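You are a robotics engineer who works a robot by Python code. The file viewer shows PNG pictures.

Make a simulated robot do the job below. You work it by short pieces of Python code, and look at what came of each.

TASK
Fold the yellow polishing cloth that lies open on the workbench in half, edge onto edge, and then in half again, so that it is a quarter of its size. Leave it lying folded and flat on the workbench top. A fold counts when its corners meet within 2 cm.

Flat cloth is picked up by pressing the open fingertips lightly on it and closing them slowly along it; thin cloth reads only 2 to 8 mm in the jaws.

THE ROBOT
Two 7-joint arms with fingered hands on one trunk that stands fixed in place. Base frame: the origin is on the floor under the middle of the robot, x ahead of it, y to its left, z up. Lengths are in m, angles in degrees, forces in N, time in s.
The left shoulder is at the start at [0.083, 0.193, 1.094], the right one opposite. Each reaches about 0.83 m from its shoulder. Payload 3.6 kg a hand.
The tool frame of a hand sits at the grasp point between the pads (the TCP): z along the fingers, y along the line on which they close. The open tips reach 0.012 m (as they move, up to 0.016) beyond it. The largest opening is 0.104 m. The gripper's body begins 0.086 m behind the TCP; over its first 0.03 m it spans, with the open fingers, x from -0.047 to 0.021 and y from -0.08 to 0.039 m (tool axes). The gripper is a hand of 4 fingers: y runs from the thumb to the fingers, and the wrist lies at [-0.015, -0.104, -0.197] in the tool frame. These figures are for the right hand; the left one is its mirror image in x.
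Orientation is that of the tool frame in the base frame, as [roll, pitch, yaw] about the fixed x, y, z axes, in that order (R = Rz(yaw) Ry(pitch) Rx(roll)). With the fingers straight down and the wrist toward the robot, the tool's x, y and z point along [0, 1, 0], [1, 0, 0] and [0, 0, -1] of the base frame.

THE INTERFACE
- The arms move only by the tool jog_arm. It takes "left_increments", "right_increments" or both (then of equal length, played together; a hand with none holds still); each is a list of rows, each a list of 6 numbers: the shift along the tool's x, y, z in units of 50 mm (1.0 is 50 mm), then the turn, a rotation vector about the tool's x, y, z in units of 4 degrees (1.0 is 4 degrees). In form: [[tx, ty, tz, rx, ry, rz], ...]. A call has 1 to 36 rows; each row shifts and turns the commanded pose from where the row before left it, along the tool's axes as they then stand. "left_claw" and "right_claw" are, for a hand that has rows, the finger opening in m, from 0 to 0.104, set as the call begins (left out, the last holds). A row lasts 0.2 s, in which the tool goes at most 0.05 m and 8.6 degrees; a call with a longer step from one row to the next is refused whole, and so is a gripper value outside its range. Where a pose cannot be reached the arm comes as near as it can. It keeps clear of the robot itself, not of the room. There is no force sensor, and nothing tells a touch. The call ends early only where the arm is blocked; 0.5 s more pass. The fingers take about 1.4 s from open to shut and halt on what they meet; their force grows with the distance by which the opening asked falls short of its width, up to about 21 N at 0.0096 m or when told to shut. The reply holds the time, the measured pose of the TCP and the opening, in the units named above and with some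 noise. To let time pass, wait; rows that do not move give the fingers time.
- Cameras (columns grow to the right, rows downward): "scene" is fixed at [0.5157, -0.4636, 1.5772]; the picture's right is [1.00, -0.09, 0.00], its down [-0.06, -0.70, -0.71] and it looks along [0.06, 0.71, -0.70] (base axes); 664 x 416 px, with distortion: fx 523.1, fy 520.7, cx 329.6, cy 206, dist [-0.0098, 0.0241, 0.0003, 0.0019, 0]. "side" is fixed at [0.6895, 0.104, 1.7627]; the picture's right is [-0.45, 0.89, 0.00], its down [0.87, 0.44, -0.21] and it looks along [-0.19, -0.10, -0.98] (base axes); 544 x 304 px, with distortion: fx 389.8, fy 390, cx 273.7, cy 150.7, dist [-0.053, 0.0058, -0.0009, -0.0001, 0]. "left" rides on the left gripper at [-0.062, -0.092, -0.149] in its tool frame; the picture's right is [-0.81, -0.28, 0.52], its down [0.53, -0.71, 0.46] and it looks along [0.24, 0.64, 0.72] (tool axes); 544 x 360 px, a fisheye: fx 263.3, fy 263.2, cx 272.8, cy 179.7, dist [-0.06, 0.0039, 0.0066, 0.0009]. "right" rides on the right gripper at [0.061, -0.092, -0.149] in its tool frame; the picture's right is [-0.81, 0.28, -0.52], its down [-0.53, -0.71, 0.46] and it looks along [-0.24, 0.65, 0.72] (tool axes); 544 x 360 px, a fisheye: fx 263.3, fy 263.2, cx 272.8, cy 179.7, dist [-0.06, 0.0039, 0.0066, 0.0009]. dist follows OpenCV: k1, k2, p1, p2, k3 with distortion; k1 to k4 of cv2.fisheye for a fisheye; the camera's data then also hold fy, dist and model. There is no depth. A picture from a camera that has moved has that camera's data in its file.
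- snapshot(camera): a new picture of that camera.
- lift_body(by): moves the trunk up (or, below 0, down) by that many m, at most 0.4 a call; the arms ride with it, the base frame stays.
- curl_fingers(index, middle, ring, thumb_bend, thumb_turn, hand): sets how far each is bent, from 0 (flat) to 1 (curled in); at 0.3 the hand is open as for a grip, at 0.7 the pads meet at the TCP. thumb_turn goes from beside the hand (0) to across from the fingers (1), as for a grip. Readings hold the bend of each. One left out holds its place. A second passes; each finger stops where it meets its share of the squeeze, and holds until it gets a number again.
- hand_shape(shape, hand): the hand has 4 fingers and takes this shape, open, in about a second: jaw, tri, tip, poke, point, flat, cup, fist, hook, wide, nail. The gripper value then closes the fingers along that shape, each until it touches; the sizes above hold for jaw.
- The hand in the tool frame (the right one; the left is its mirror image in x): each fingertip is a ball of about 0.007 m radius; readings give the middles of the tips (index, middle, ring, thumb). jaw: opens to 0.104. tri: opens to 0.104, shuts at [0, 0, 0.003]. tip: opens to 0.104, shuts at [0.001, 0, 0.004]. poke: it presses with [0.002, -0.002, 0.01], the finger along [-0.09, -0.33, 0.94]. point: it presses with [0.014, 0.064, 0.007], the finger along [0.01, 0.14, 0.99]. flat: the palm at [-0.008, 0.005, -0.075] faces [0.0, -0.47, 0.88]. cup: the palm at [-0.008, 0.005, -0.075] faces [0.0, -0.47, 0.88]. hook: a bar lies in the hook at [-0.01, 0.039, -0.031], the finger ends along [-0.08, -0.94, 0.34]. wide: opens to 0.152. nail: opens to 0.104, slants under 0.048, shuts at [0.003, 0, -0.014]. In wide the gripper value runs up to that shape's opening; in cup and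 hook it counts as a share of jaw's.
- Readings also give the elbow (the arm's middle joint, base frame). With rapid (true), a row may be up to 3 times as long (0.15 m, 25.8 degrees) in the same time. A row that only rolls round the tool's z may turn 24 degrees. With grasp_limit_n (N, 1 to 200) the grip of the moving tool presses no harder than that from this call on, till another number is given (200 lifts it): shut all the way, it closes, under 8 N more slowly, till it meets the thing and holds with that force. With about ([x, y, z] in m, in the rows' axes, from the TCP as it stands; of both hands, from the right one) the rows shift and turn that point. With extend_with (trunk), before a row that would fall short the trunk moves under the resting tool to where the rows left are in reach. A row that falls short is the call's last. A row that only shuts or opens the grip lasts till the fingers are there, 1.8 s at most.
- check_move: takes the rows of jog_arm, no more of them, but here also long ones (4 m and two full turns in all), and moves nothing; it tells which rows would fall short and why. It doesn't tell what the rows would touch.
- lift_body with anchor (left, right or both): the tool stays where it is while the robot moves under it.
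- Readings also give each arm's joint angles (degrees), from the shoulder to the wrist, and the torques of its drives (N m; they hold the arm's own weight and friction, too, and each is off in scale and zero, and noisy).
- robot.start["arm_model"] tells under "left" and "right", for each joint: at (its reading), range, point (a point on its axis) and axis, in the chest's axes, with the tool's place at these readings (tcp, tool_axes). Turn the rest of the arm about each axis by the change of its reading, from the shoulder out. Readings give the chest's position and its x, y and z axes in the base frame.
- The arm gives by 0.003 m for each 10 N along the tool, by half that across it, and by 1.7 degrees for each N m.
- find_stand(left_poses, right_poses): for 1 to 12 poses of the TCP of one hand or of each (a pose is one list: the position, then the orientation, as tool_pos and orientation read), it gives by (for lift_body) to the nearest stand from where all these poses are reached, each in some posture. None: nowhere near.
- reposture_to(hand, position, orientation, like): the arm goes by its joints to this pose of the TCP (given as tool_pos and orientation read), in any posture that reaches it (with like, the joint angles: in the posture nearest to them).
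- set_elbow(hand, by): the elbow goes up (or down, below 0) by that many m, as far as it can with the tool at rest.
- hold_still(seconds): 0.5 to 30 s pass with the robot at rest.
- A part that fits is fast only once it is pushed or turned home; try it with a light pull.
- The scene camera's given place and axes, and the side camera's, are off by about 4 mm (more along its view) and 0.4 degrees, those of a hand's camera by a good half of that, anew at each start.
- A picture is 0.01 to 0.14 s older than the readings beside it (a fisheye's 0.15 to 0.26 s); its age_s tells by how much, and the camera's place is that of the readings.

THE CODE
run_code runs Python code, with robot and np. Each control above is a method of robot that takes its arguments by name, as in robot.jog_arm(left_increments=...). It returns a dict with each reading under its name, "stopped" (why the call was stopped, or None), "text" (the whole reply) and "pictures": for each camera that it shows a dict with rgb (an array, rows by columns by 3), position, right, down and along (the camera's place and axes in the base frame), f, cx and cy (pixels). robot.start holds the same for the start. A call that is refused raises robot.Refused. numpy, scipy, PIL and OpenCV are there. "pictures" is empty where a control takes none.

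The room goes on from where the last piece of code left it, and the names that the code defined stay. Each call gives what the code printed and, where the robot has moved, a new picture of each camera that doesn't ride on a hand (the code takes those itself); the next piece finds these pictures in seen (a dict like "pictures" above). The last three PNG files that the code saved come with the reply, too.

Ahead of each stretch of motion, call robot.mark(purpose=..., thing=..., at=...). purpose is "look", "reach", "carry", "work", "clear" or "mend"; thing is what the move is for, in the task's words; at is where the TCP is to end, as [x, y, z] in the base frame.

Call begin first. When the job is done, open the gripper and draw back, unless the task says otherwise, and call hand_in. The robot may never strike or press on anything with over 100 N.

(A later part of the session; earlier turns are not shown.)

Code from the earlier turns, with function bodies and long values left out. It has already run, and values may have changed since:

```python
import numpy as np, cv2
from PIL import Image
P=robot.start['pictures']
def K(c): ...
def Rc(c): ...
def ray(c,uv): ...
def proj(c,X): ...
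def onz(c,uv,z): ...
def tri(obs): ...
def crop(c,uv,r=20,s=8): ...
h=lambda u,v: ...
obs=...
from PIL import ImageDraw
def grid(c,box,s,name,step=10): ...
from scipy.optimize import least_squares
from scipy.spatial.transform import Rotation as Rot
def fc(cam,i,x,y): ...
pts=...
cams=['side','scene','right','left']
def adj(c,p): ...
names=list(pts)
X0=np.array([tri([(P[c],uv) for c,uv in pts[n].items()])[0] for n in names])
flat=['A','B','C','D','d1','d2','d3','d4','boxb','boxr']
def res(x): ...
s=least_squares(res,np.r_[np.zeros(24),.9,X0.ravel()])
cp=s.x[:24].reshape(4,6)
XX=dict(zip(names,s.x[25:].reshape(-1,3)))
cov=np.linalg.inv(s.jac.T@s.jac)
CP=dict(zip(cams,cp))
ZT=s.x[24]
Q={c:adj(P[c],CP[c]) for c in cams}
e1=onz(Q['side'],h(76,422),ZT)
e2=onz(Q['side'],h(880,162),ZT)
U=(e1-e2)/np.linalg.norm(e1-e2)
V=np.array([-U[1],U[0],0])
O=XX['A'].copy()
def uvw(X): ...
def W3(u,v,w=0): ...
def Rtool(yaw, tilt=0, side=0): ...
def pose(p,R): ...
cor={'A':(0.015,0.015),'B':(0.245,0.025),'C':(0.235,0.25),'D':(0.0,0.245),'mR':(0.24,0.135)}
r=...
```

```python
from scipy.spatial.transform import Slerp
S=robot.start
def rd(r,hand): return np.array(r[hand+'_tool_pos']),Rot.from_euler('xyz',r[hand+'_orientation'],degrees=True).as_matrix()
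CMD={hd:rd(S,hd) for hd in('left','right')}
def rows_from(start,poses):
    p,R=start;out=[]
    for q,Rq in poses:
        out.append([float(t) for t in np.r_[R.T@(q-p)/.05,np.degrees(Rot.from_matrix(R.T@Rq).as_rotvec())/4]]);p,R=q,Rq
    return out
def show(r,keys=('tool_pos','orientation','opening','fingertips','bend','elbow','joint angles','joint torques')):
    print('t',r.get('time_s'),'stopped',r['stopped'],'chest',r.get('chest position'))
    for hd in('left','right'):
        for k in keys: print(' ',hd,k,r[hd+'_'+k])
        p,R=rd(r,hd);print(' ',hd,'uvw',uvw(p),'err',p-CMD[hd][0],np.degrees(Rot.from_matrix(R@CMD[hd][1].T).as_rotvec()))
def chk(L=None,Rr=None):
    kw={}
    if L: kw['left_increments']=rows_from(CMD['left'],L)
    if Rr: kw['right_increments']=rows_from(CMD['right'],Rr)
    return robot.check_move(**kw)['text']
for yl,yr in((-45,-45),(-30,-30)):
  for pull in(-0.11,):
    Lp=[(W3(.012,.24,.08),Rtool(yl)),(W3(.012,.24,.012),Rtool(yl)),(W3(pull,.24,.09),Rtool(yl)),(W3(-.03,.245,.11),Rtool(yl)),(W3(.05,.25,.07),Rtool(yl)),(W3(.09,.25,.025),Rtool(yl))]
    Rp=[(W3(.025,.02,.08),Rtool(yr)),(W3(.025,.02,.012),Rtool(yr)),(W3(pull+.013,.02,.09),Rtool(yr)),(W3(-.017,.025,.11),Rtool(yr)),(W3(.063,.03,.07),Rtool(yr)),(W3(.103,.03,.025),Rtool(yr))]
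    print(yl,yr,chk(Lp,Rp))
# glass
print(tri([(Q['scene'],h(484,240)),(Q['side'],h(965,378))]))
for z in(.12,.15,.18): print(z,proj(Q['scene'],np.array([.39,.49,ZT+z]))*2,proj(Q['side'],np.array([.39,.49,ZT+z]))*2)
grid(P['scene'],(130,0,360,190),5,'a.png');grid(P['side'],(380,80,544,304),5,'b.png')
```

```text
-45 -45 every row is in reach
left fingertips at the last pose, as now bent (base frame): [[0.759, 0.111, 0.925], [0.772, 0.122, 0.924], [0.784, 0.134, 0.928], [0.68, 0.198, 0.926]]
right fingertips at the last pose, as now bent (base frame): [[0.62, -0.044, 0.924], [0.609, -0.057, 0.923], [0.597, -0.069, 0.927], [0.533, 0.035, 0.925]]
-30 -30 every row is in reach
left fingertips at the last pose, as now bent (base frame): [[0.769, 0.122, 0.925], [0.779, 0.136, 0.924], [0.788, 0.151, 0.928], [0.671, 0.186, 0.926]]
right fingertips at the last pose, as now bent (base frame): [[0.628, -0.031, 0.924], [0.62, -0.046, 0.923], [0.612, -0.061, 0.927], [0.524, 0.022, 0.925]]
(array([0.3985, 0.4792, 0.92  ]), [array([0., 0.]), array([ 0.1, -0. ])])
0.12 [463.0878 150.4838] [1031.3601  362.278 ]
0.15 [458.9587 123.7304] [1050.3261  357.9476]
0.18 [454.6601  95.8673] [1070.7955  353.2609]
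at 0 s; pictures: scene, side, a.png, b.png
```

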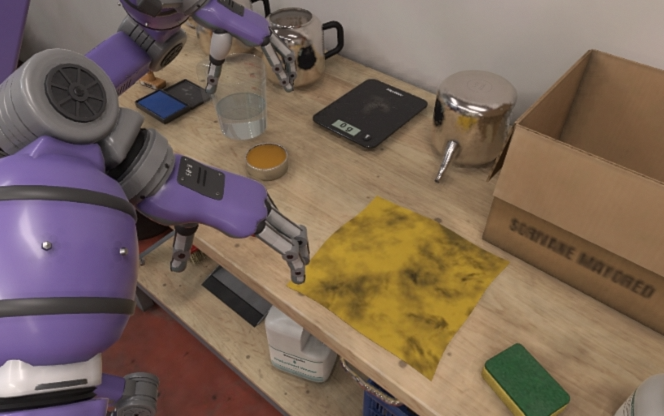

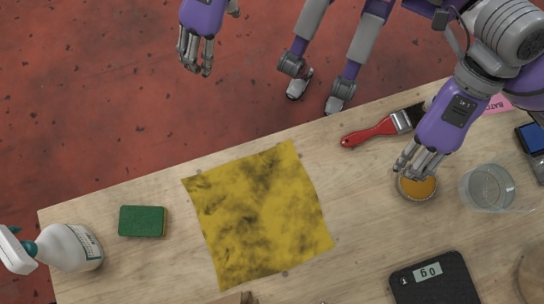

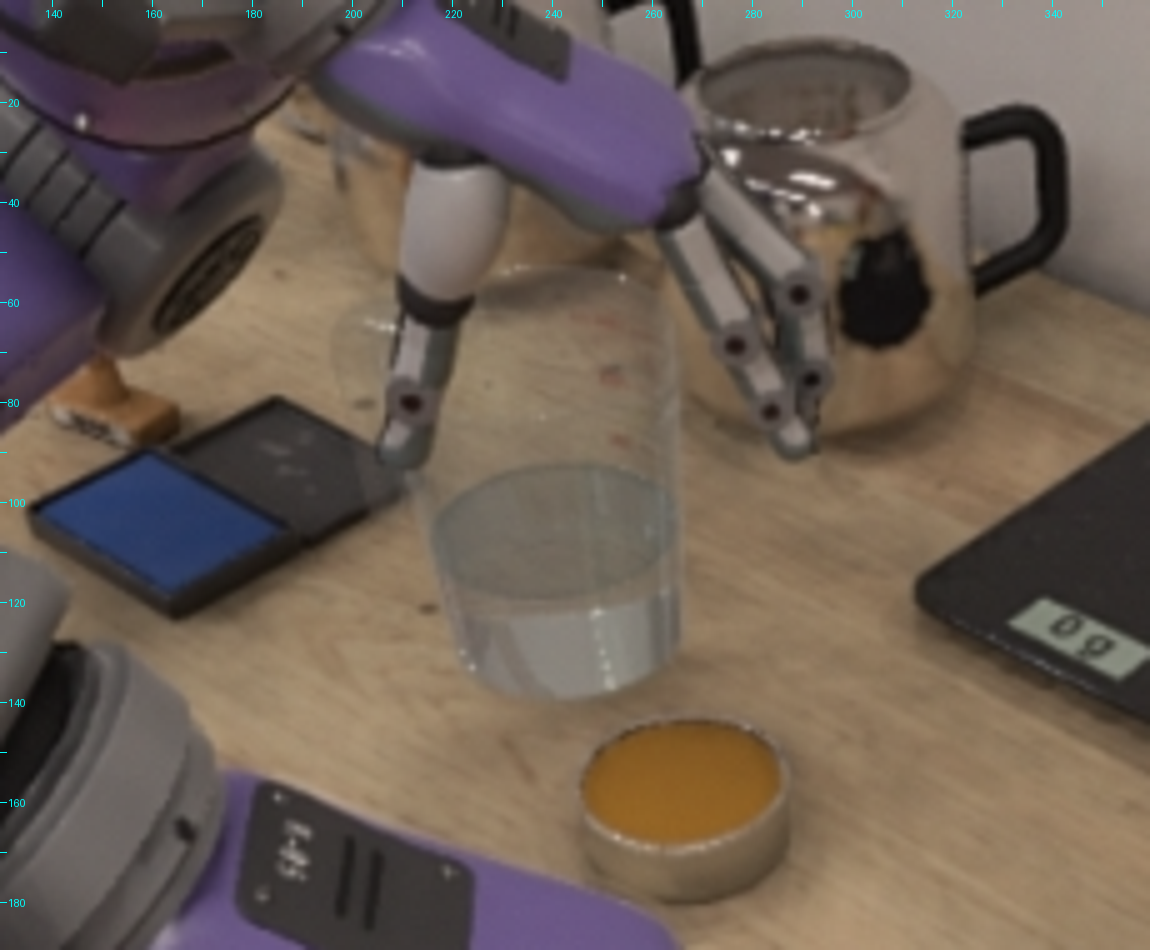

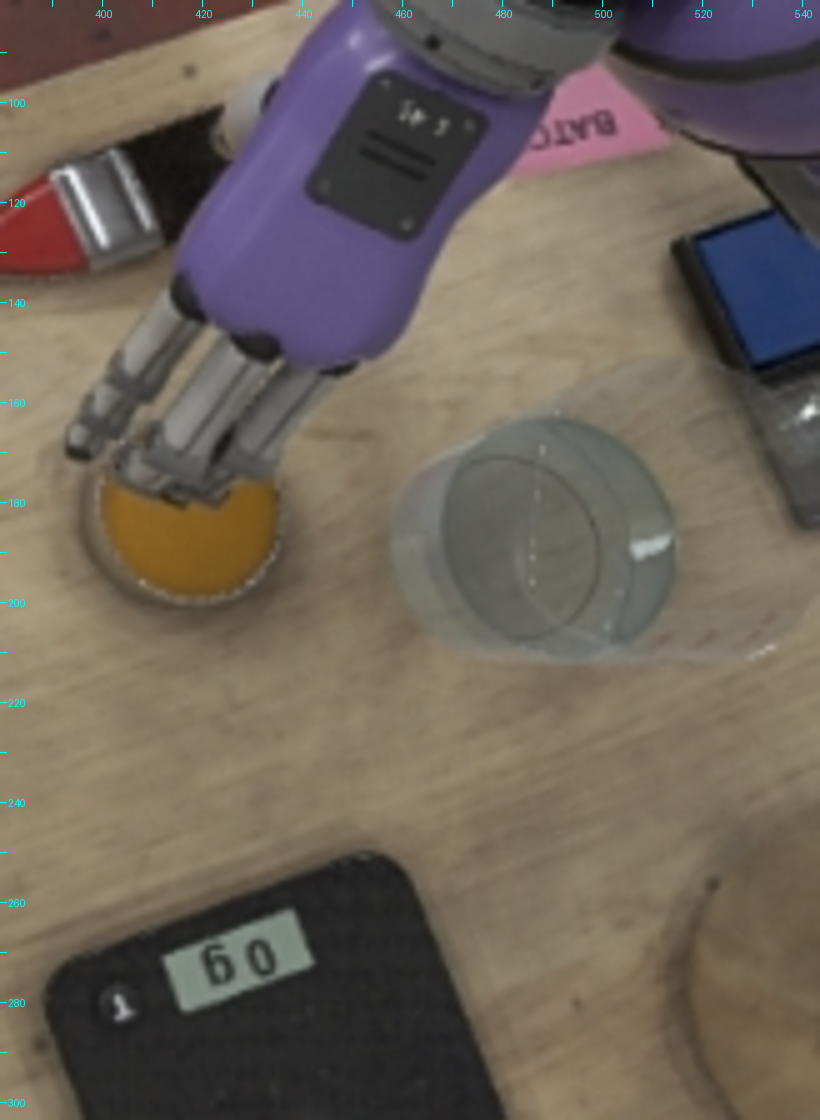

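```python
AM=S['arm_model']
def fk(hand,q,r=None):
    r=r or S
    m=AM[hand];C=np.array(r['chest axes']).T;c0=np.array(r['chest position'])
    R=np.eye(3);t=np.zeros(3);pts=[]
    for i in range(7):
        p=np.array(m['point'][i]);pts.append(R@p+t)
        Ri=Rot.from_rotvec(np.array(m['axis'][i])*np.radians(q[i]-m['at'][i])).as_matrix()
        t=R@(p-Ri@p)+t;R=R@Ri
    return C@(R@np.array(m['tcp'])+t)+c0, C@R@np.array(m['tool_axes']).T, np.array(pts)@C.T+c0
def ik_path(hand,q,poses,r=None,n=10):
    q=np.array(q,float);out=[];rg=np.array(AM[hand]['range'])
    p0,R0,_=fk(hand,q,r)
    for p1,R1 in poses:
        for s in np.linspace(0,1,n+1)[1:]:
            p=p0+(p1-p0)*s;R=R0@Rot.from_rotvec(Rot.from_matrix(R0.T@R1).as_rotvec()*s).as_matrix()
            q0=np.clip(q,rg[:,0]+1e-3,rg[:,1]-1e-3)
            def f(x):
                a,b,_=fk(hand,x,r);return np.r_[(a-p)*1000,Rot.from_matrix(b@R.T).as_rotvec()*200,(x-q0)*.02]
            q=least_squares(f,q0,bounds=(rg[:,0],rg[:,1]),max_nfev=30).x
        a,b,pt=fk(hand,q,r);out.append((q.copy(),pt[3],pt[5],np.linalg.norm(a-p1)));p0,R0=p1,R1
    return out
print(fk('left',S['left_joint angles']))
for yl,yr in((-45,-45),(-30,-30)):
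    pull=-.11
    Lp=[(W3(.012,.24,.08),Rtool(yl)),(W3(.012,.24,.012),Rtool(yl)),(W3(pull,.24,.09),Rtool(yl)),(W3(-.03,.245,.11),Rtool(yl)),(W3(.05,.25,.07),Rtool(yl)),(W3(.09,.25,.025),Rtool(yl))]
    Rp=[(W3(.025,.02,.08),Rtool(yr)),(W3(.025,.02,.012),Rtool(yr)),(W3(pull+.013,.02,.09),Rtool(yr)),(W3(-.017,.025,.11),Rtool(yr)),(W3(.063,.03,.07),Rtool(yr)),(W3(.103,.03,.025),Rtool(yr))]
    for hd,pp in(('left',Lp),('right',Rp)):
        for o in ik_path(hd,S[hd+'_joint angles'],pp,n=5): print(yl,hd,np.round(o[0]),o[1],o[2],round(o[3],4))
print(robot.check_move(left_increments=rows_from(CMD['left'],Lp[:1])))
```

```text
(array([0.4466, 0.246 , 1.1439]), array([[-0.0003,  1.    ,  0.0003],
       [ 1.    ,  0.0003, -0.0004],
       [-0.0005,  0.0003, -1.    ]]), array([[0.0838, 0.1257, 1.0945],
       [0.0838, 0.1937, 1.0945],
       [0.1338, 0.2727, 1.099 ],
       [0.2648, 0.4466, 1.1328],
       [0.3035, 0.3989, 1.2074],
       [0.3421, 0.261 , 1.341 ],
       [0.3752, 0.261 , 1.2971]]))
-45 left [111.  37. -49.  69.  81. -82. -20.] [0.3435 0.3658 1.0603] [0.596  0.2894 1.1794] 0.0
-45 left [103.  39. -50.  71.  79. -75. -22.] [0.3321 0.3723 1.0261] [0.596  0.2894 1.1114] 0.0
-45 left [104.  58. -43.  88.  90. -85. -20.] [0.2644 0.4465 1.0534] [0.5099 0.3759 1.1894] 0.0
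-45 left [113.  43. -47.  73.  84. -86. -20.] [0.3257 0.3914 1.07  ] [0.5699 0.3227 1.2094] 0.0
-45 left [114.  30. -51.  56.  79. -79. -25.] [0.3651 0.3296 1.0691] [0.6299 0.2695 1.1694] 0.0
-45 left [113.  22. -53.  45.  77. -73. -30.] [0.38   0.2904 1.061 ] [0.6581 0.2412 1.1244] 0.0
-45 right [ 136.    4.  -90.   91. -106.  115.  -54.] [ 0.3884 -0.1827  1.1676] [0.4281 0.1038 1.1794] 0.0
-45 right [ 130.    4.  -95.   93. -111.  111.  -50.] [ 0.3948 -0.1831  1.1311] [0.4281 0.1038 1.1114] 0.0
-45 right [144. -12. -91.  89. -92. 115. -40.] [ 0.3626 -0.0981  1.2027] [0.342  0.1903 1.1894] 0.0
-45 right [145.  -2. -93.  88. -95. 113. -51.] [ 0.3717 -0.1508  1.2111] [0.402  0.1371 1.2094] 0.0
-45 right [ 141.    6.  -98.   88. -103.  105.  -58.] [ 0.383  -0.194   1.1876] [0.462  0.084  1.1694] 0.0
-45 right [ 137.    9. -102.   87. -108.  100.  -60.] [ 0.3888 -0.2128  1.1631] [0.4902 0.0556 1.1244] 0.0
-30 left [111.  40. -52.  77.  73. -79.  -0.] [0.3357 0.3767 1.0588] [0.5763 0.2702 1.1794] 0.0
-30 left [103.  42. -53.  80.  70. -72.  -0.] [0.3238 0.3833 1.0263] [0.5763 0.2702 1.1114] 0.0
-30 left [104.  61. -46.  95.  83. -81.  -1.] [0.2521 0.4555 1.0579] [0.4902 0.3567 1.1894] 0.0
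-30 left [112.  46. -50.  82.  77. -83.  -1.] [0.3166 0.4019 1.0696] [0.5502 0.3035 1.2094] 0.0
-30 left [113.  33. -54.  66.  71. -77.  -4.] [0.3573 0.3436 1.0638] [0.6102 0.2503 1.1694] 0.0
-30 left [111.  26. -56.  57.  69. -70.  -7.] [0.3721 0.3088 1.0514] [0.6384 0.2219 1.1244] 0.0
-30 right [ 130.    8.  -82.   98. -116.  115.  -68.] [ 0.3938 -0.2059  1.1376] [0.4146 0.0798 1.1794] 0.0
-30 right [ 124.    9.  -88.  101. -122.  110.  -64.] [ 0.3966 -0.2089  1.1007] [0.4146 0.0798 1.1114] 0.0
-30 right [ 139.   -8.  -86.   96. -102.  115.  -51.] [ 0.3758 -0.1192  1.1822] [0.3285 0.1663 1.1894] 0.0
-30 right [ 140.    2.  -87.   96. -105.  112.  -63.] [ 0.3819 -0.1756  1.1898] [0.3885 0.1131 1.2094] 0.0
-30 right [ 136.   11.  -92.   95. -112.  104.  -71.] [ 0.3875 -0.223   1.165 ] [0.4485 0.06   1.1694] 0.0
-30 right [ 132.   15.  -96.   94. -117.   98.  -73.] [ 0.3893 -0.2439  1.1403] [0.4767 0.0316 1.1244] 0.0
{'stopped': None, 'text': 'every row is in reach\nleft fingertips at the last pose, as now bent (base frame): [[0.707, 0.17, 0.98], [0.717, 0.185, 0.979], [0.726, 0.199, 0.983], [0.609, 0.234, 0.981]]', 'every row is in reach': '', 'left fingertips at the last pose, as now bent (base frame)': [[0.707, 0.17, 0.98], [0.717, 0.185, 0.979], [0.726, 0.199, 0.983], [0.609, 0.234, 0.981]], 'pictures': {}}
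at 0 s; pictures: scene, side
```

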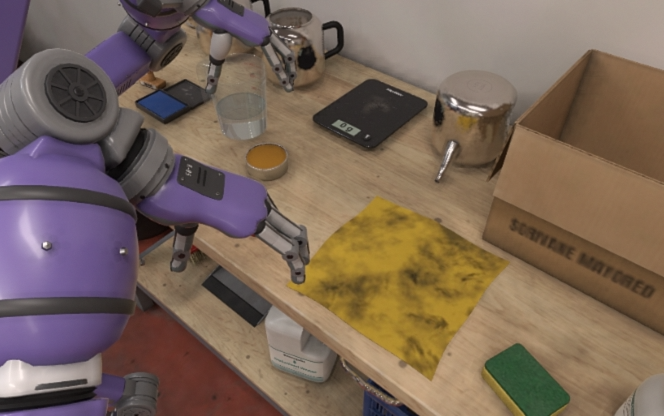

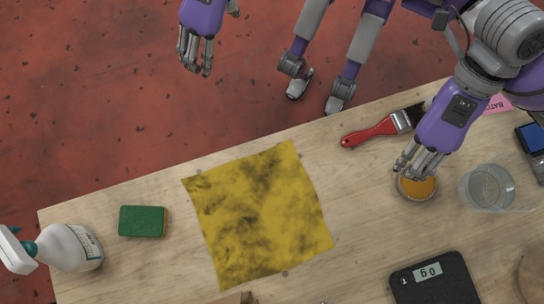

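```python
def ortho(c,box=(-.16,-.05,.32,.33),res=.0005,w=0.0015,gridl=True):
    u0,v0,u1,v1=box
    us=np.arange(u0,u1,res);vs=np.arange(v1,v0,-res);uu,vv=np.meshgrid(us,vs)
    X=O+uu[...,None]*U+vv[...,None]*V+np.array([0,0,w])
    px=proj(c,X.reshape(-1,3)).reshape(*uu.shape,2).astype(np.float32)
    im=cv2.remap(c['rgb'],px[...,0],px[...,1],cv2.INTER_CUBIC)
    im=Image.fromarray(im);d=ImageDraw.Draw(im)
    if gridl:
        for u in np.arange(np.ceil(u0/.02)*.02,u1,.02):
            d.text(((u-u0)/res-8,0),'%d'%round(u*100),fill=(0,255,255))
            for v in np.arange(np.ceil(v0/.02)*.02,v1,.02):
                x=(u-u0)/res;y=(v1-v)/res;d.ellipse((x-1,y-1,x+1,y+1),fill=(0,120,255))
        for v in np.arange(np.ceil(v0/.02)*.02,v1,.02): d.text((0,(v1-v)/res-5),'%d'%round(v*100),fill=(0,255,255))
    return im
def hcat(ims):
    W=Image.new('RGB',(sum(i.width for i in ims),max(i.height for i in ims)));x=0
    for i in ims: W.paste(i,(x,0));x+=i.width
    return W
hcat([ortho(Q[c],(-.06,-.04,.30,.32)) for c in('side','left')]).save('a.png')
hcat([ortho(Q[c],(-.06,-.04,.30,.32)) for c in('scene','right')]).save('b.png')
```

```text
at 0 s; pictures: a.png, b.png
```

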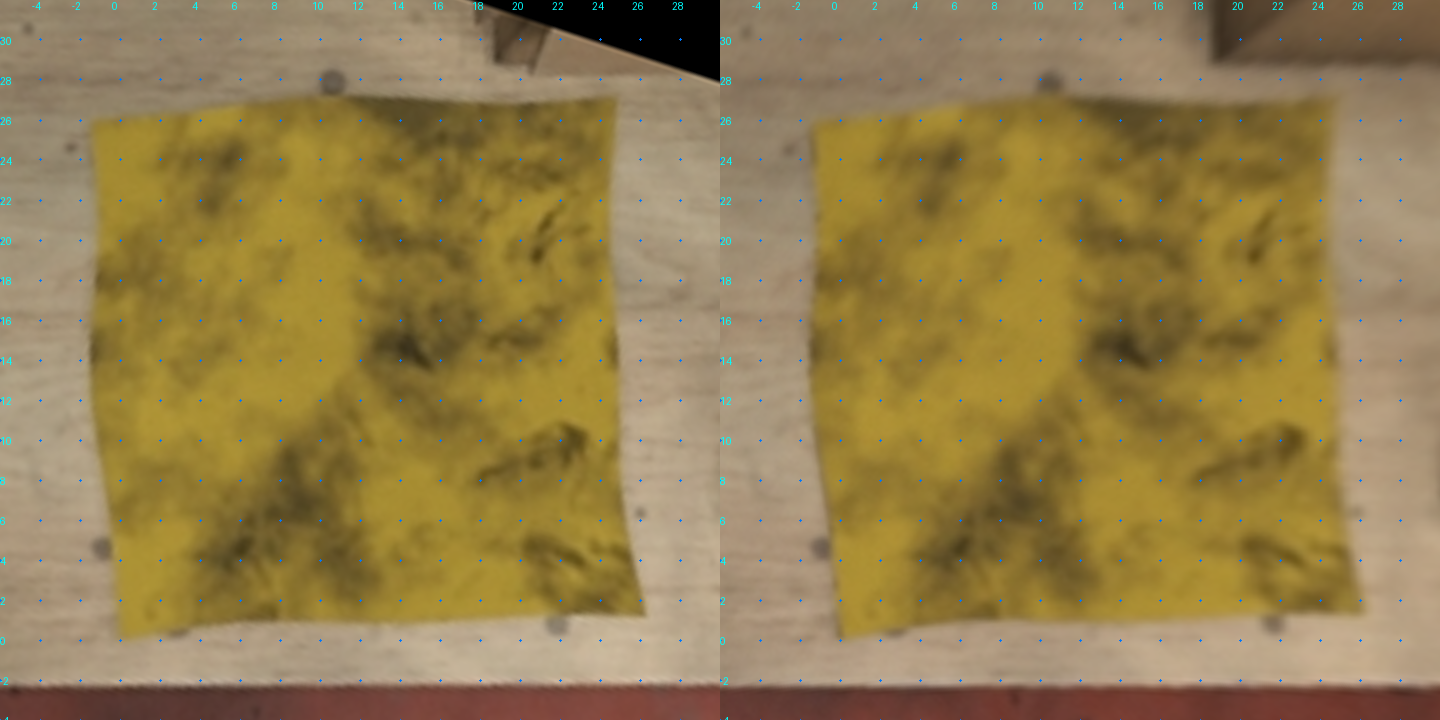

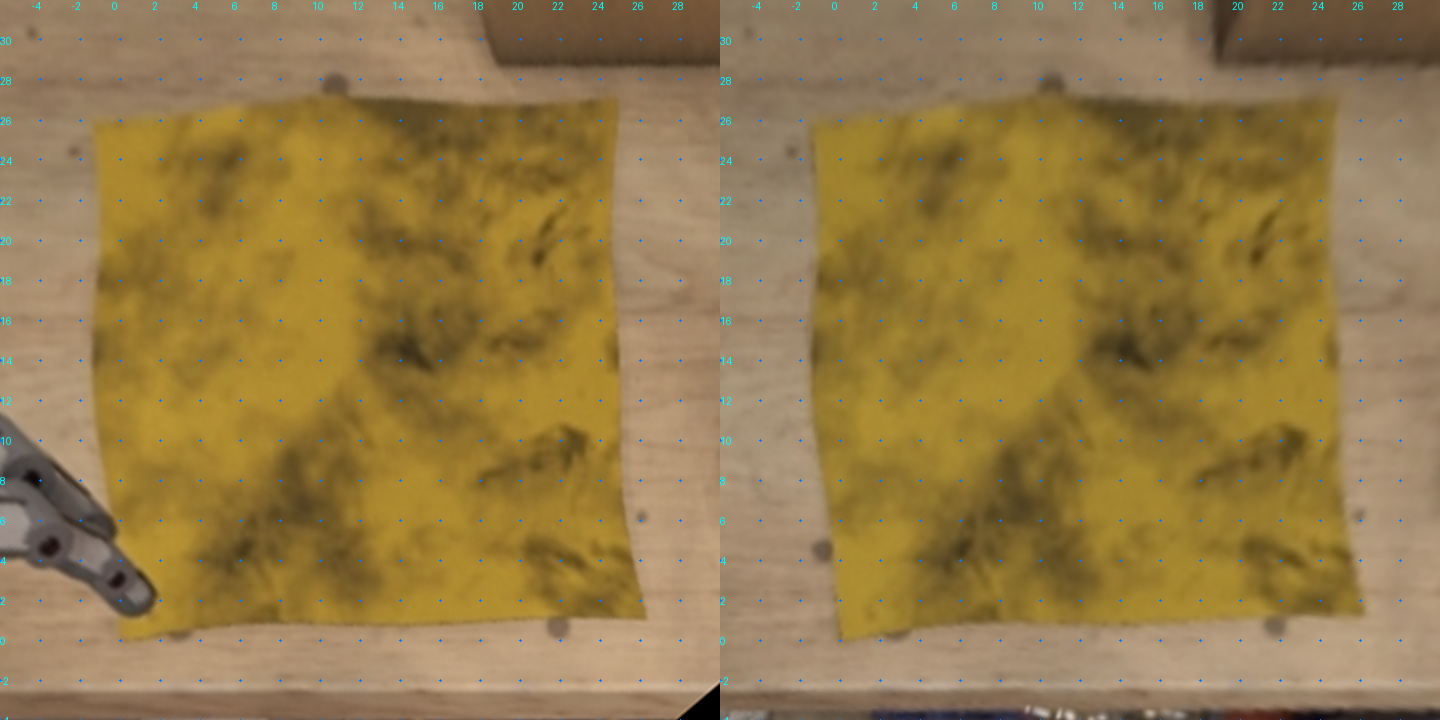

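```python
from scipy.interpolate import PchipInterpolator, CubicSpline
def ease(n,a=.25):
    t=np.linspace(0,1,401);v=np.minimum(1,np.minimum(t,1-t)/a+.02);s=np.cumsum(v);s=(s-s[0])/(s[-1]-s[0])
    return np.interp(np.linspace(0,1,n+1)[1:],t,s)
def path(hand,wps,n,knots=None,a=.25,start=None):
    w=[start or CMD[hand]]+list(wps);ps=np.array([x[0] for x in w]);R0=w[0][1]
    rv=np.array([Rot.from_matrix(R0.T@x[1]).as_rotvec() for x in w])
    if knots is None:
        d=np.linalg.norm(np.diff(ps,axis=0),axis=1)+1e-4;knots=np.r_[0,np.cumsum(d)]
    knots=np.array(knots,float)/knots[-1]
    f=PchipInterpolator(knots,np.c_[(ps-O)@np.c_[U,V,[0,0,1]],rv]);y=f(ease(n,a))
    return [(W3(*k[:3]),R0@Rot.from_rotvec(k[3:]).as_matrix()) for k in y]
LOG=[]
def go(L=None,Rr=None,lc=None,rc=None,**kw):
    global last
    if L: kw['left_increments']=rows_from(CMD['left'],L)
    if Rr: kw['right_increments']=rows_from(CMD['right'],Rr)
    if lc is not None: kw['left_claw']=lc
    if rc is not None: kw['right_claw']=rc
    r=robot.jog_arm(**kw);last=r;LOG.append(r)
    if L: CMD['left']=L[-1]
    if Rr: CMD['right']=Rr[-1]
    if r['stopped']: print('STOPPED',r['stopped'],r['text'])
    return r
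YL,YR=-38,-37
gl=(0.020,0.246);gr=(0.031,0.023)
L=path('left',[(W3(*gl,.09),Rtool(YL))],12);Rr=path('right',[(W3(*gr,.09),Rtool(YR))],12)
t=chk(L,Rr);print(t)
if t.startswith('every row'):
    robot.mark(purpose='reach',thing='the two corners of the left edge of the yellow polishing cloth',at=[float(x) for x in W3(*gl,.012)])
    r=go(L,Rr,.04,.04);show(r);print(r['pictures'].keys())
    H1={c:robot.snapshot(camera=c)['pictures'][c] for c in('left','right')}
    for c in H1: Image.fromarray(H1[c]['rgb']).resize((1088,720),Image.LANCZOS).save(c+'.png')
```

```text
every row is in reach
left fingertips at the last pose, as now bent (base frame): [[0.712, 0.163, 0.99], [0.723, 0.175, 0.989], [0.734, 0.188, 0.993], [0.623, 0.239, 0.991]]
right fingertips at the last pose, as now bent (base frame): [[0.569, 0.009, 0.989], [0.56, -0.006, 0.988], [0.549, -0.019, 0.992], [0.472, 0.074, 0.99]]
t 2.9 stopped None chest [0.067, 0.0009, 1.1053]
  left tool_pos [0.6682, 0.2037, 0.9912]
  left orientation [179.7, 0.0, 52.0]
  left opening 0.0408
  left fingertips [[-0.0062, 0.0271, 0.004], [0.011, 0.0271, 0.0036], [0.0265, 0.0277, 0.0], [-0.0004, -0.0278, 0.0024]]
  left bend [0.55, 0.55, 0.54, 0.53, 1.0]
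  left elbow [0.3394, 0.365, 1.076]
  left joint angles [115.4, 38.3, -55.9, 69.0, 80.6, -78.3, -12.1]
  left joint torques [20.74, 0.78, 4.85, 1.6, 0.22, 0.69, 0.33]
  left uvw [0.0192 0.2454 0.089 ] err [-0.001   0.0002 -0.001 ] [-0.1847 -0.2364  0.    ]
  right tool_pos [0.5196, 0.039, 0.9913]
  right orientation [-179.7, -0.1, 53.2]
  right opening 0.0383
  right fingertips [[0.0057, 0.0269, 0.0044], [-0.0108, 0.0264, 0.0037], [-0.0276, 0.0287, 0.0001], [-0.0004, -0.0268, 0.0029]]
  right bend [0.55, 0.55, 0.55, 0.56, 1.0]
  right elbow [0.369, -0.1961, 1.2124]
  right joint angles [145.9, 5.7, -98.4, 93.1, -99.0, 102.3, -60.3]
  right joint torques [14.37, 1.77, 6.19, -2.31, -0.66, 0.24, 0.0]
  right uvw [0.0311 0.0239 0.0891] err [ 0.0007  0.0006 -0.0009] [0.2601 0.1799 0.2003]
dict_keys([])
at 3 s; pictures: scene, side, left.png, right.png
```

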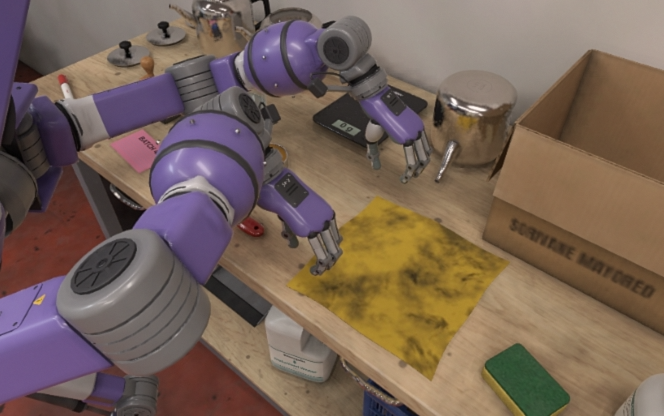

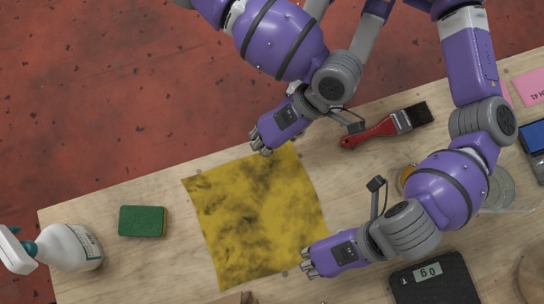

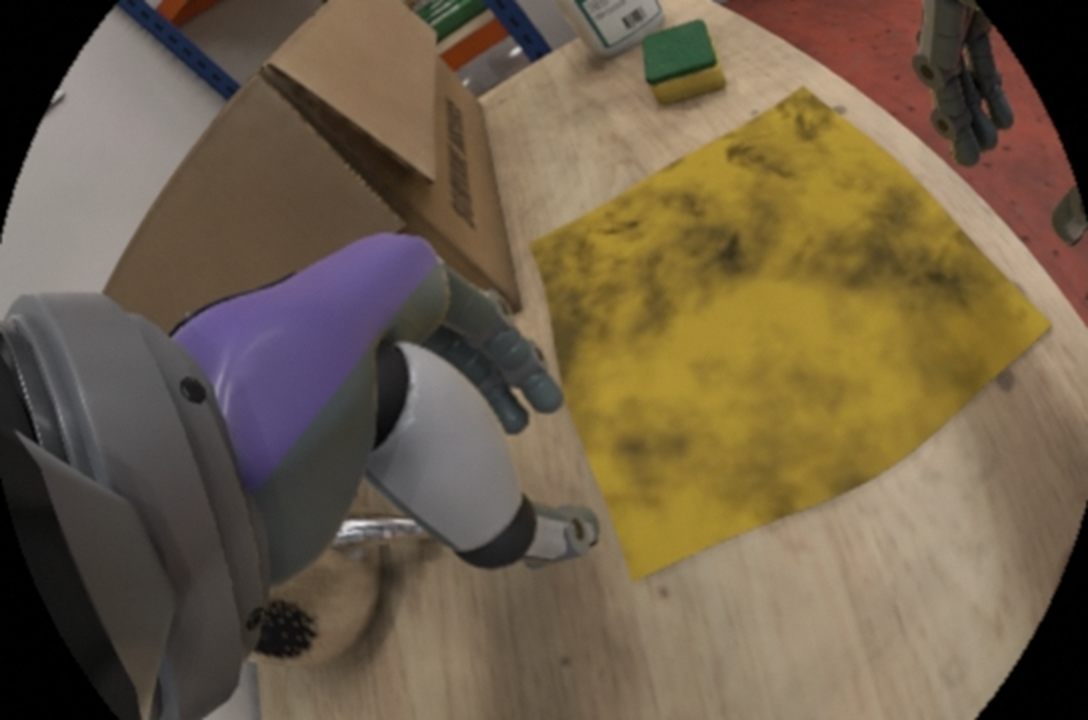

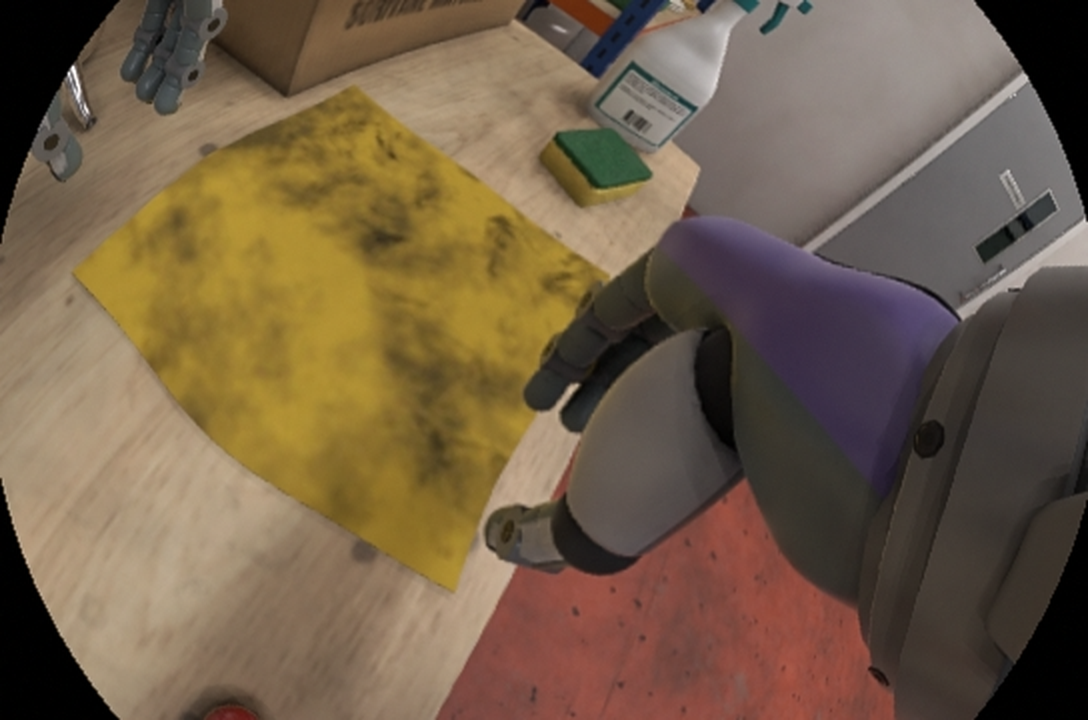

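```python
o2={'left':{'A':h(1051,327),'B':h(803,87),'C':h(529,243),'D':h(634,581),'d1':h(1006,381),'d2':h(839,110),'d4':h(663,592),'boxb':h(521,310),'flap1':h(432,182),'top':h(266,64)},
'right':{'A':h(456,592),'C':h(355,85),'D':h(72,273),'d1':h(363,551),'d3':h(208,150),'boxb':h(287,96),'spout':h(91,126)}}
ims=[]
for c in o2:
    for n,uv in o2[c].items():
        im=crop(H1[c],uv,10,12); d=ImageDraw.Draw(im)
        x=(uv[0]-round(uv[0])+10.5)*12;y=(uv[1]-round(uv[1])+10.5)*12
        d.ellipse((x-3,y-3,x+3,y+3),outline=(255,0,0));d.text((2,2),c+n,fill=(0,255,255));ims.append(im)
W=Image.new('RGB',(6*240,3*240))
for i,im in enumerate(ims): W.paste(im,(i%6*240,i//6*240))
W.save('a.png')
def adjc(c,p):  # corrections in the camera's own axes
    c=dict(c);B=Rc(c).T;Bn=B@Rot.from_rotvec(p[3:]).as_matrix()
    c['position']=c['position']+B@p[:3];c['right'],c['down'],c['along']=Bn.T
    return c
views=[(c,P[c],{n:pts[n][c] for n in pts if c in pts[n]}) for c in cams]+[(c,H1[c],o2[c]) for c in o2]
def bundle(views):
    nv=len(views);X0=np.array([XX[n] for n in names])
    def res(x):
        cp=x[:24].reshape(4,6);vp=x[25:25+6*nv].reshape(nv,6);X=x[25+6*nv:].reshape(-1,3);r=[]
        for j in range(4):
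            s=1 if j<2 else .6
            r+=list(cp[j,:3]/(np.array([.003,.003,.005])*s))+list(cp[j,3:]/(np.radians(.3)*s))
        for k,(c,cam,ob) in enumerate(views):
            s=1 if c in('left','right') else .01
            r+=list(vp[k,:3]/(.0005*s))+list(vp[k,3:]/(np.radians(.1)*s))
            cc=adjc(cam,cp[cams.index(c)]+vp[k]);idx=[names.index(n) for n in ob]
            r+=list(((proj(cc,X[idx])-np.array(list(ob.values())))/.6).ravel())
        for i,n in enumerate(names):
            if n in flat: r.append((X[i,2]-x[24]-(0.0015 if n in 'ABCD' else 0))/.0007)
        return np.array(r)
    s=least_squares(res,np.r_[np.zeros(24),ZT,np.zeros(6*nv),X0.ravel()],loss='soft_l1',x_scale=.001)
    cov=np.linalg.inv(s.jac.T@s.jac)
    print('z',s.x[24],np.sqrt(cov[24,24]),'cost',s.cost)
    return dict(zip(cams,s.x[:24].reshape(4,6))),s.x[24],dict(zip(names,s.x[25+6*nv:].reshape(-1,3)))
CP2,Z2,X2=bundle(views)
for n in 'ABCD': print(n,uvw(X2[n]))
print(CP2)
```

```text
z 0.90109780545271 0.0024424064293400443 cost 27.199174288271287
A [-0.0002 -0.0002  0.0003]
B [ 0.2628  0.012  -0.0001]
C [0.2483 0.2722 0.0007]
D [-0.0151  0.2591  0.0002]
{'side': array([ 0.0008,  0.0015, -0.0048, -0.0041,  0.0036,  0.0014]), 'scene': array([-0.0026,  0.0004,  0.0044, -0.0007, -0.0063,  0.0027]), 'right': array([ 0.0003,  0.0003,  0.0051, -0.0008,  0.0007, -0.001 ]), 'left': array([-0.0005,  0.0004, -0.0046, -0.0025,  0.0019, -0.0004])}
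at 3 s; pictures: a.png
```

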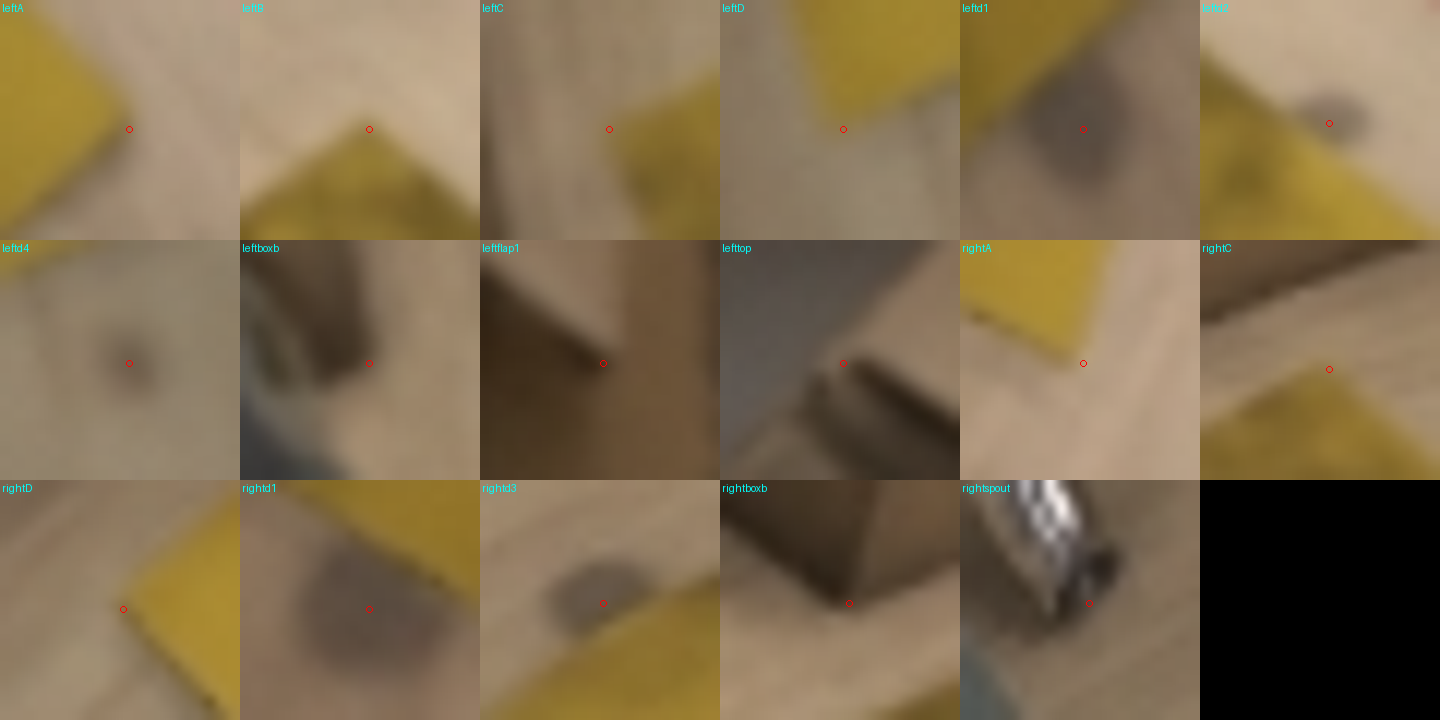

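```python
CP=CP2
def cam(c,p): return adjc(p,CP[c])
def snap(c): return cam(c,robot.snapshot(camera=c)['pictures'][c])
r=robot.set_elbow(hand='left',by=.10);show(r,('elbow','joint angles'))
if r['left_elbow'][2]>1.13:
    TL=1.2
    L=path('left',[(W3(*gl,.015),Rtool(YL,TL))],6,a=.4);Rr=path('right',[(W3(*gr,.015),Rtool(YR,TL))],6,a=.4)
    r=go(L,Rr);show(r)
    H2={c:snap(c) for c in('left','right')}
    for c in H2: Image.fromarray(H2[c]['rgb']).resize((1088,720),Image.LANCZOS).save(c+'.png')
```

```text
t 4.6 stopped None chest [0.0655, -0.0005, 1.1055]
  left elbow [0.322, 0.3772, 1.1694]
  left joint angles [142.4, 41.4, -106.7, 68.6, 113.9, -55.9, -15.3]
  left uvw [0.0201 0.2459 0.0898] err [ 0.     -0.0001 -0.0002] [-0.1231 -0.1576  0.    ]
  right elbow [0.3727, -0.196, 1.2111]
  right joint angles [145.9, 5.7, -98.6, 93.2, -99.0, 102.1, -60.3]
  right uvw [0.0311 0.0243 0.089 ] err [ 0.0009  0.0009 -0.001 ] [0.2601 0.1799 0.2003]
t 6.3 stopped None chest [0.0648, -0.0005, 1.1089]
  left tool_pos [0.6718, 0.2033, 0.9174]
  left orientation [178.6, 0.0, 51.9]
  left opening 0.0408
  left fingertips [[-0.0062, 0.0271, 0.004], [0.011, 0.0271, 0.0036], [0.0265, 0.0277, 0.0], [-0.0004, -0.0278, 0.0024]]
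  left bend [0.55, 0.55, 0.54, 0.53, 1.0]
  left elbow [0.3256, 0.3872, 1.1409]
  left joint angles [134.6, 43.1, -108.0, 71.8, 111.1, -46.0, -15.8]
  left joint torques [21.62, -1.1, 5.65, -1.38, 0.25, 0.56, 0.29]
  left uvw [0.022  0.2477 0.0152] err [ 0.0026 -0.0002  0.0002] [-0.1233 -0.1575 -0.1   ]
  right tool_pos [0.5203, 0.0387, 0.9186]
  right orientation [178.9, -0.3, 52.9]
  right opening 0.0383
  right fingertips [[0.0057, 0.0269, 0.0044], [-0.0108, 0.0264, 0.0037], [-0.0276, 0.0287, 0.0001], [-0.0004, -0.0268, 0.0029]]
  right bend [0.55, 0.55, 0.55, 0.56, 1.0]
  right elbow [0.3851, -0.1882, 1.1777]
  right joint angles [139.0, 4.3, -104.6, 96.2, -105.7, 98.2, -53.1]
  right joint torques [14.8, 1.41, 6.52, -1.91, -0.54, 0.4, -0.01]
  right uvw [0.0318 0.0242 0.0164] err [0.0014 0.0003 0.0014] [ 0.2997 -0.1009 -0.0997]
at 6 s; pictures: scene, side, left.png, right.png
```

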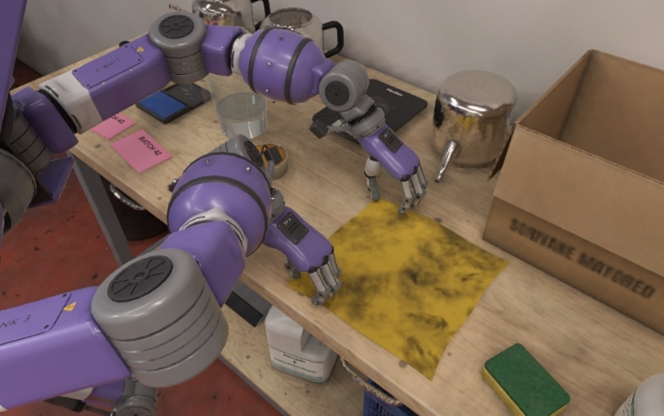

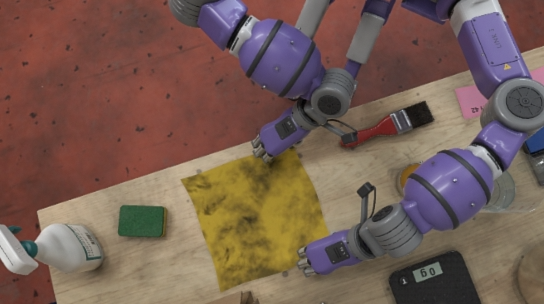

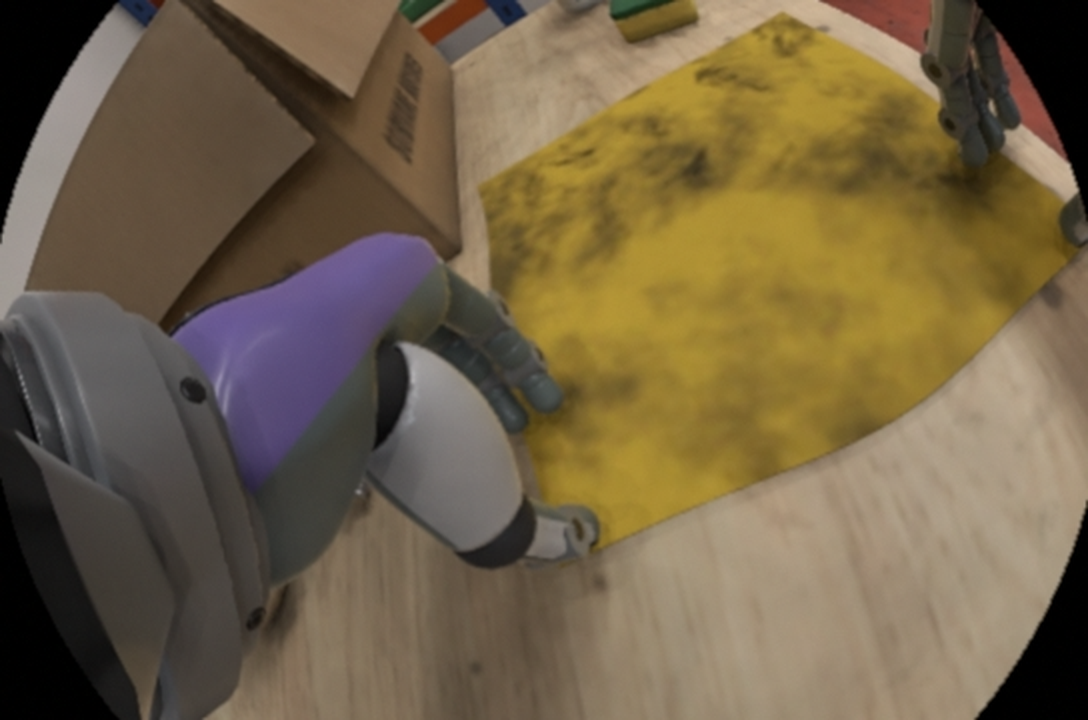

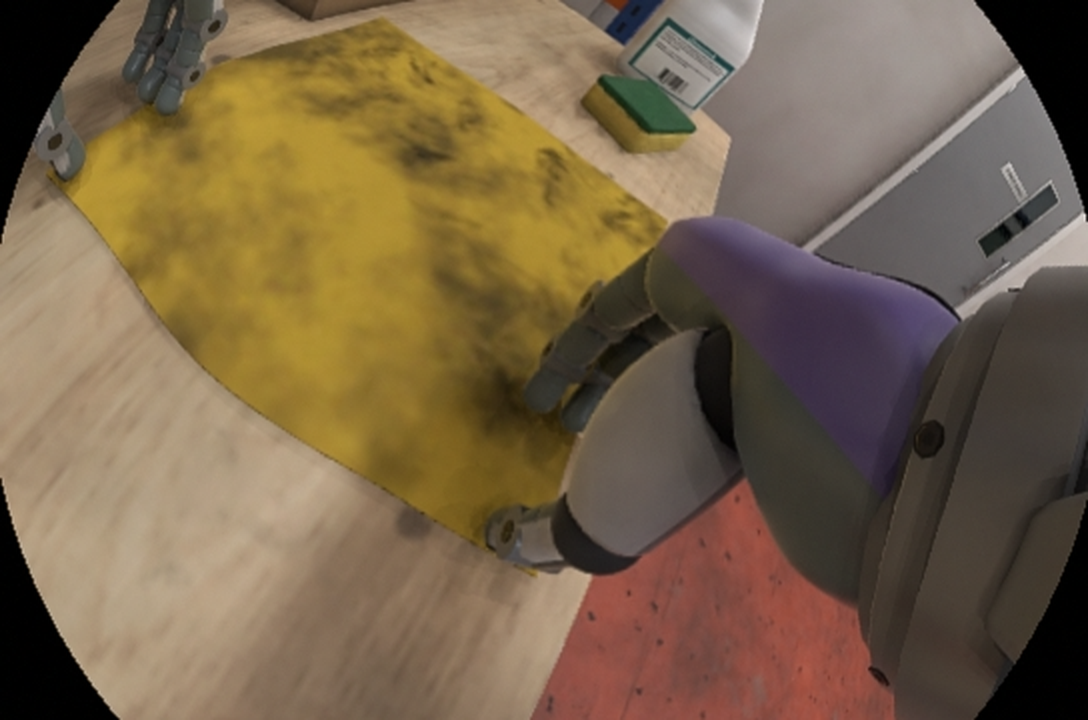

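```python
gl=(0.019,0.244)
L=path('left',[(W3(*gl,.009),Rtool(YL,TL))],3,a=.4);Rr=path('right',[(W3(*gr,.009),Rtool(YR,TL))],3,a=.4)
r=go(L,Rr);show(r,('tool_pos','opening','fingertips','joint torques'))
```

```text
t 7.4 stopped None chest [0.0645, -0.0006, 1.109]
  left tool_pos [0.6682, 0.2028, 0.9131]
  left opening 0.0406
  left fingertips [[-0.0062, 0.0271, 0.004], [0.011, 0.0271, 0.0036], [0.0265, 0.0277, 0.0], [-0.0004, -0.0278, 0.0024]]
  left joint torques [19.53, -1.63, 4.83, -1.41, 0.29, 0.37, 0.25]
  left uvw [0.0198 0.2448 0.0109] err [ 0.0011 -0.      0.0019] [-0.0445 -0.2191 -0.1002]
  right tool_pos [0.5181, 0.0394, 0.9132]
  right opening 0.0394
  right fingertips [[0.0057, 0.0269, 0.0044], [-0.0108, 0.0264, 0.0037], [-0.0276, 0.0287, 0.0001], [-0.0004, -0.0268, 0.0029]]
  right joint torques [12.73, 0.79, 5.41, -1.34, -0.24, 0.23, -0.02]
  right uvw [0.0298 0.0231 0.011 ] err [-0.0008  0.001   0.002 ] [ 0.4202  0.0583 -0.1992]
at 7 s; pictures: scene, side
```

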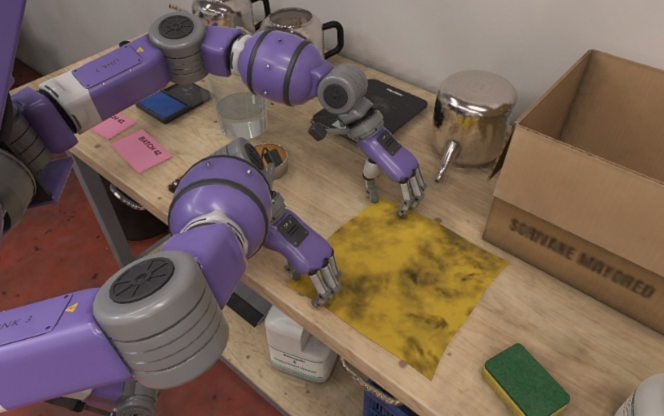

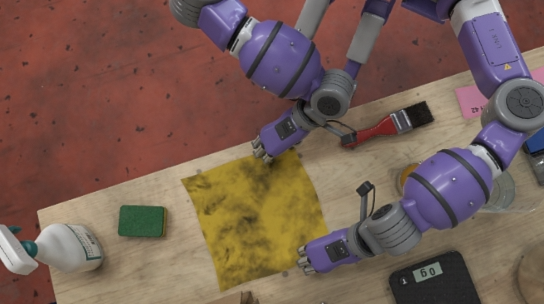

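```python
r=go([CMD['left']],[CMD['right']],0.,0.,grasp_limit_n=7);show(r,('tool_pos','opening','fingertips','joint torques'))
def hands(n1='left.png',n2='right.png'):
    global HH
    HH={c:snap(c) for c in('left','right')}
    for c,n in zip(HH,(n1,n2)): Image.fromarray(HH[c]['rgb']).resize((1088,720),Image.LANCZOS).save(n)
hands()
```

```text
t 8.3 stopped None chest [0.0662, 0.0002, 1.109]
  left tool_pos [0.6673, 0.2029, 0.9132]
  left opening 0.0205
  left fingertips [[-0.0058, 0.018, 0.0038], [0.0113, 0.0156, 0.0041], [0.027, 0.0161, 0.0006], [-0.0003, -0.0201, 0.0027]]
  left joint torques [18.29, -1.21, 4.72, -0.95, 0.19, 0.57, 0.23]
  left uvw [0.0191 0.2442 0.011 ] err [0.0002 0.0001 0.002 ] [ 0.0787 -0.0616 -0.1   ]
  right tool_pos [0.519, 0.0403, 0.9139]
  right opening 0.019
  right fingertips [[0.0066, 0.0152, 0.0037], [-0.0109, 0.0166, 0.0044], [-0.0267, 0.0152, -0.0002], [0.0, -0.0189, 0.003]]
  right joint torques [13.65, 1.06, 4.96, -1.68, -0.38, 0.44, -0.06]
  right uvw [0.0298 0.0244 0.0117] err [0.0001 0.0019 0.0027] [ 0.4804  0.1385 -0.099 ]
at 8 s; pictures: scene, side, left.png, right.png
```

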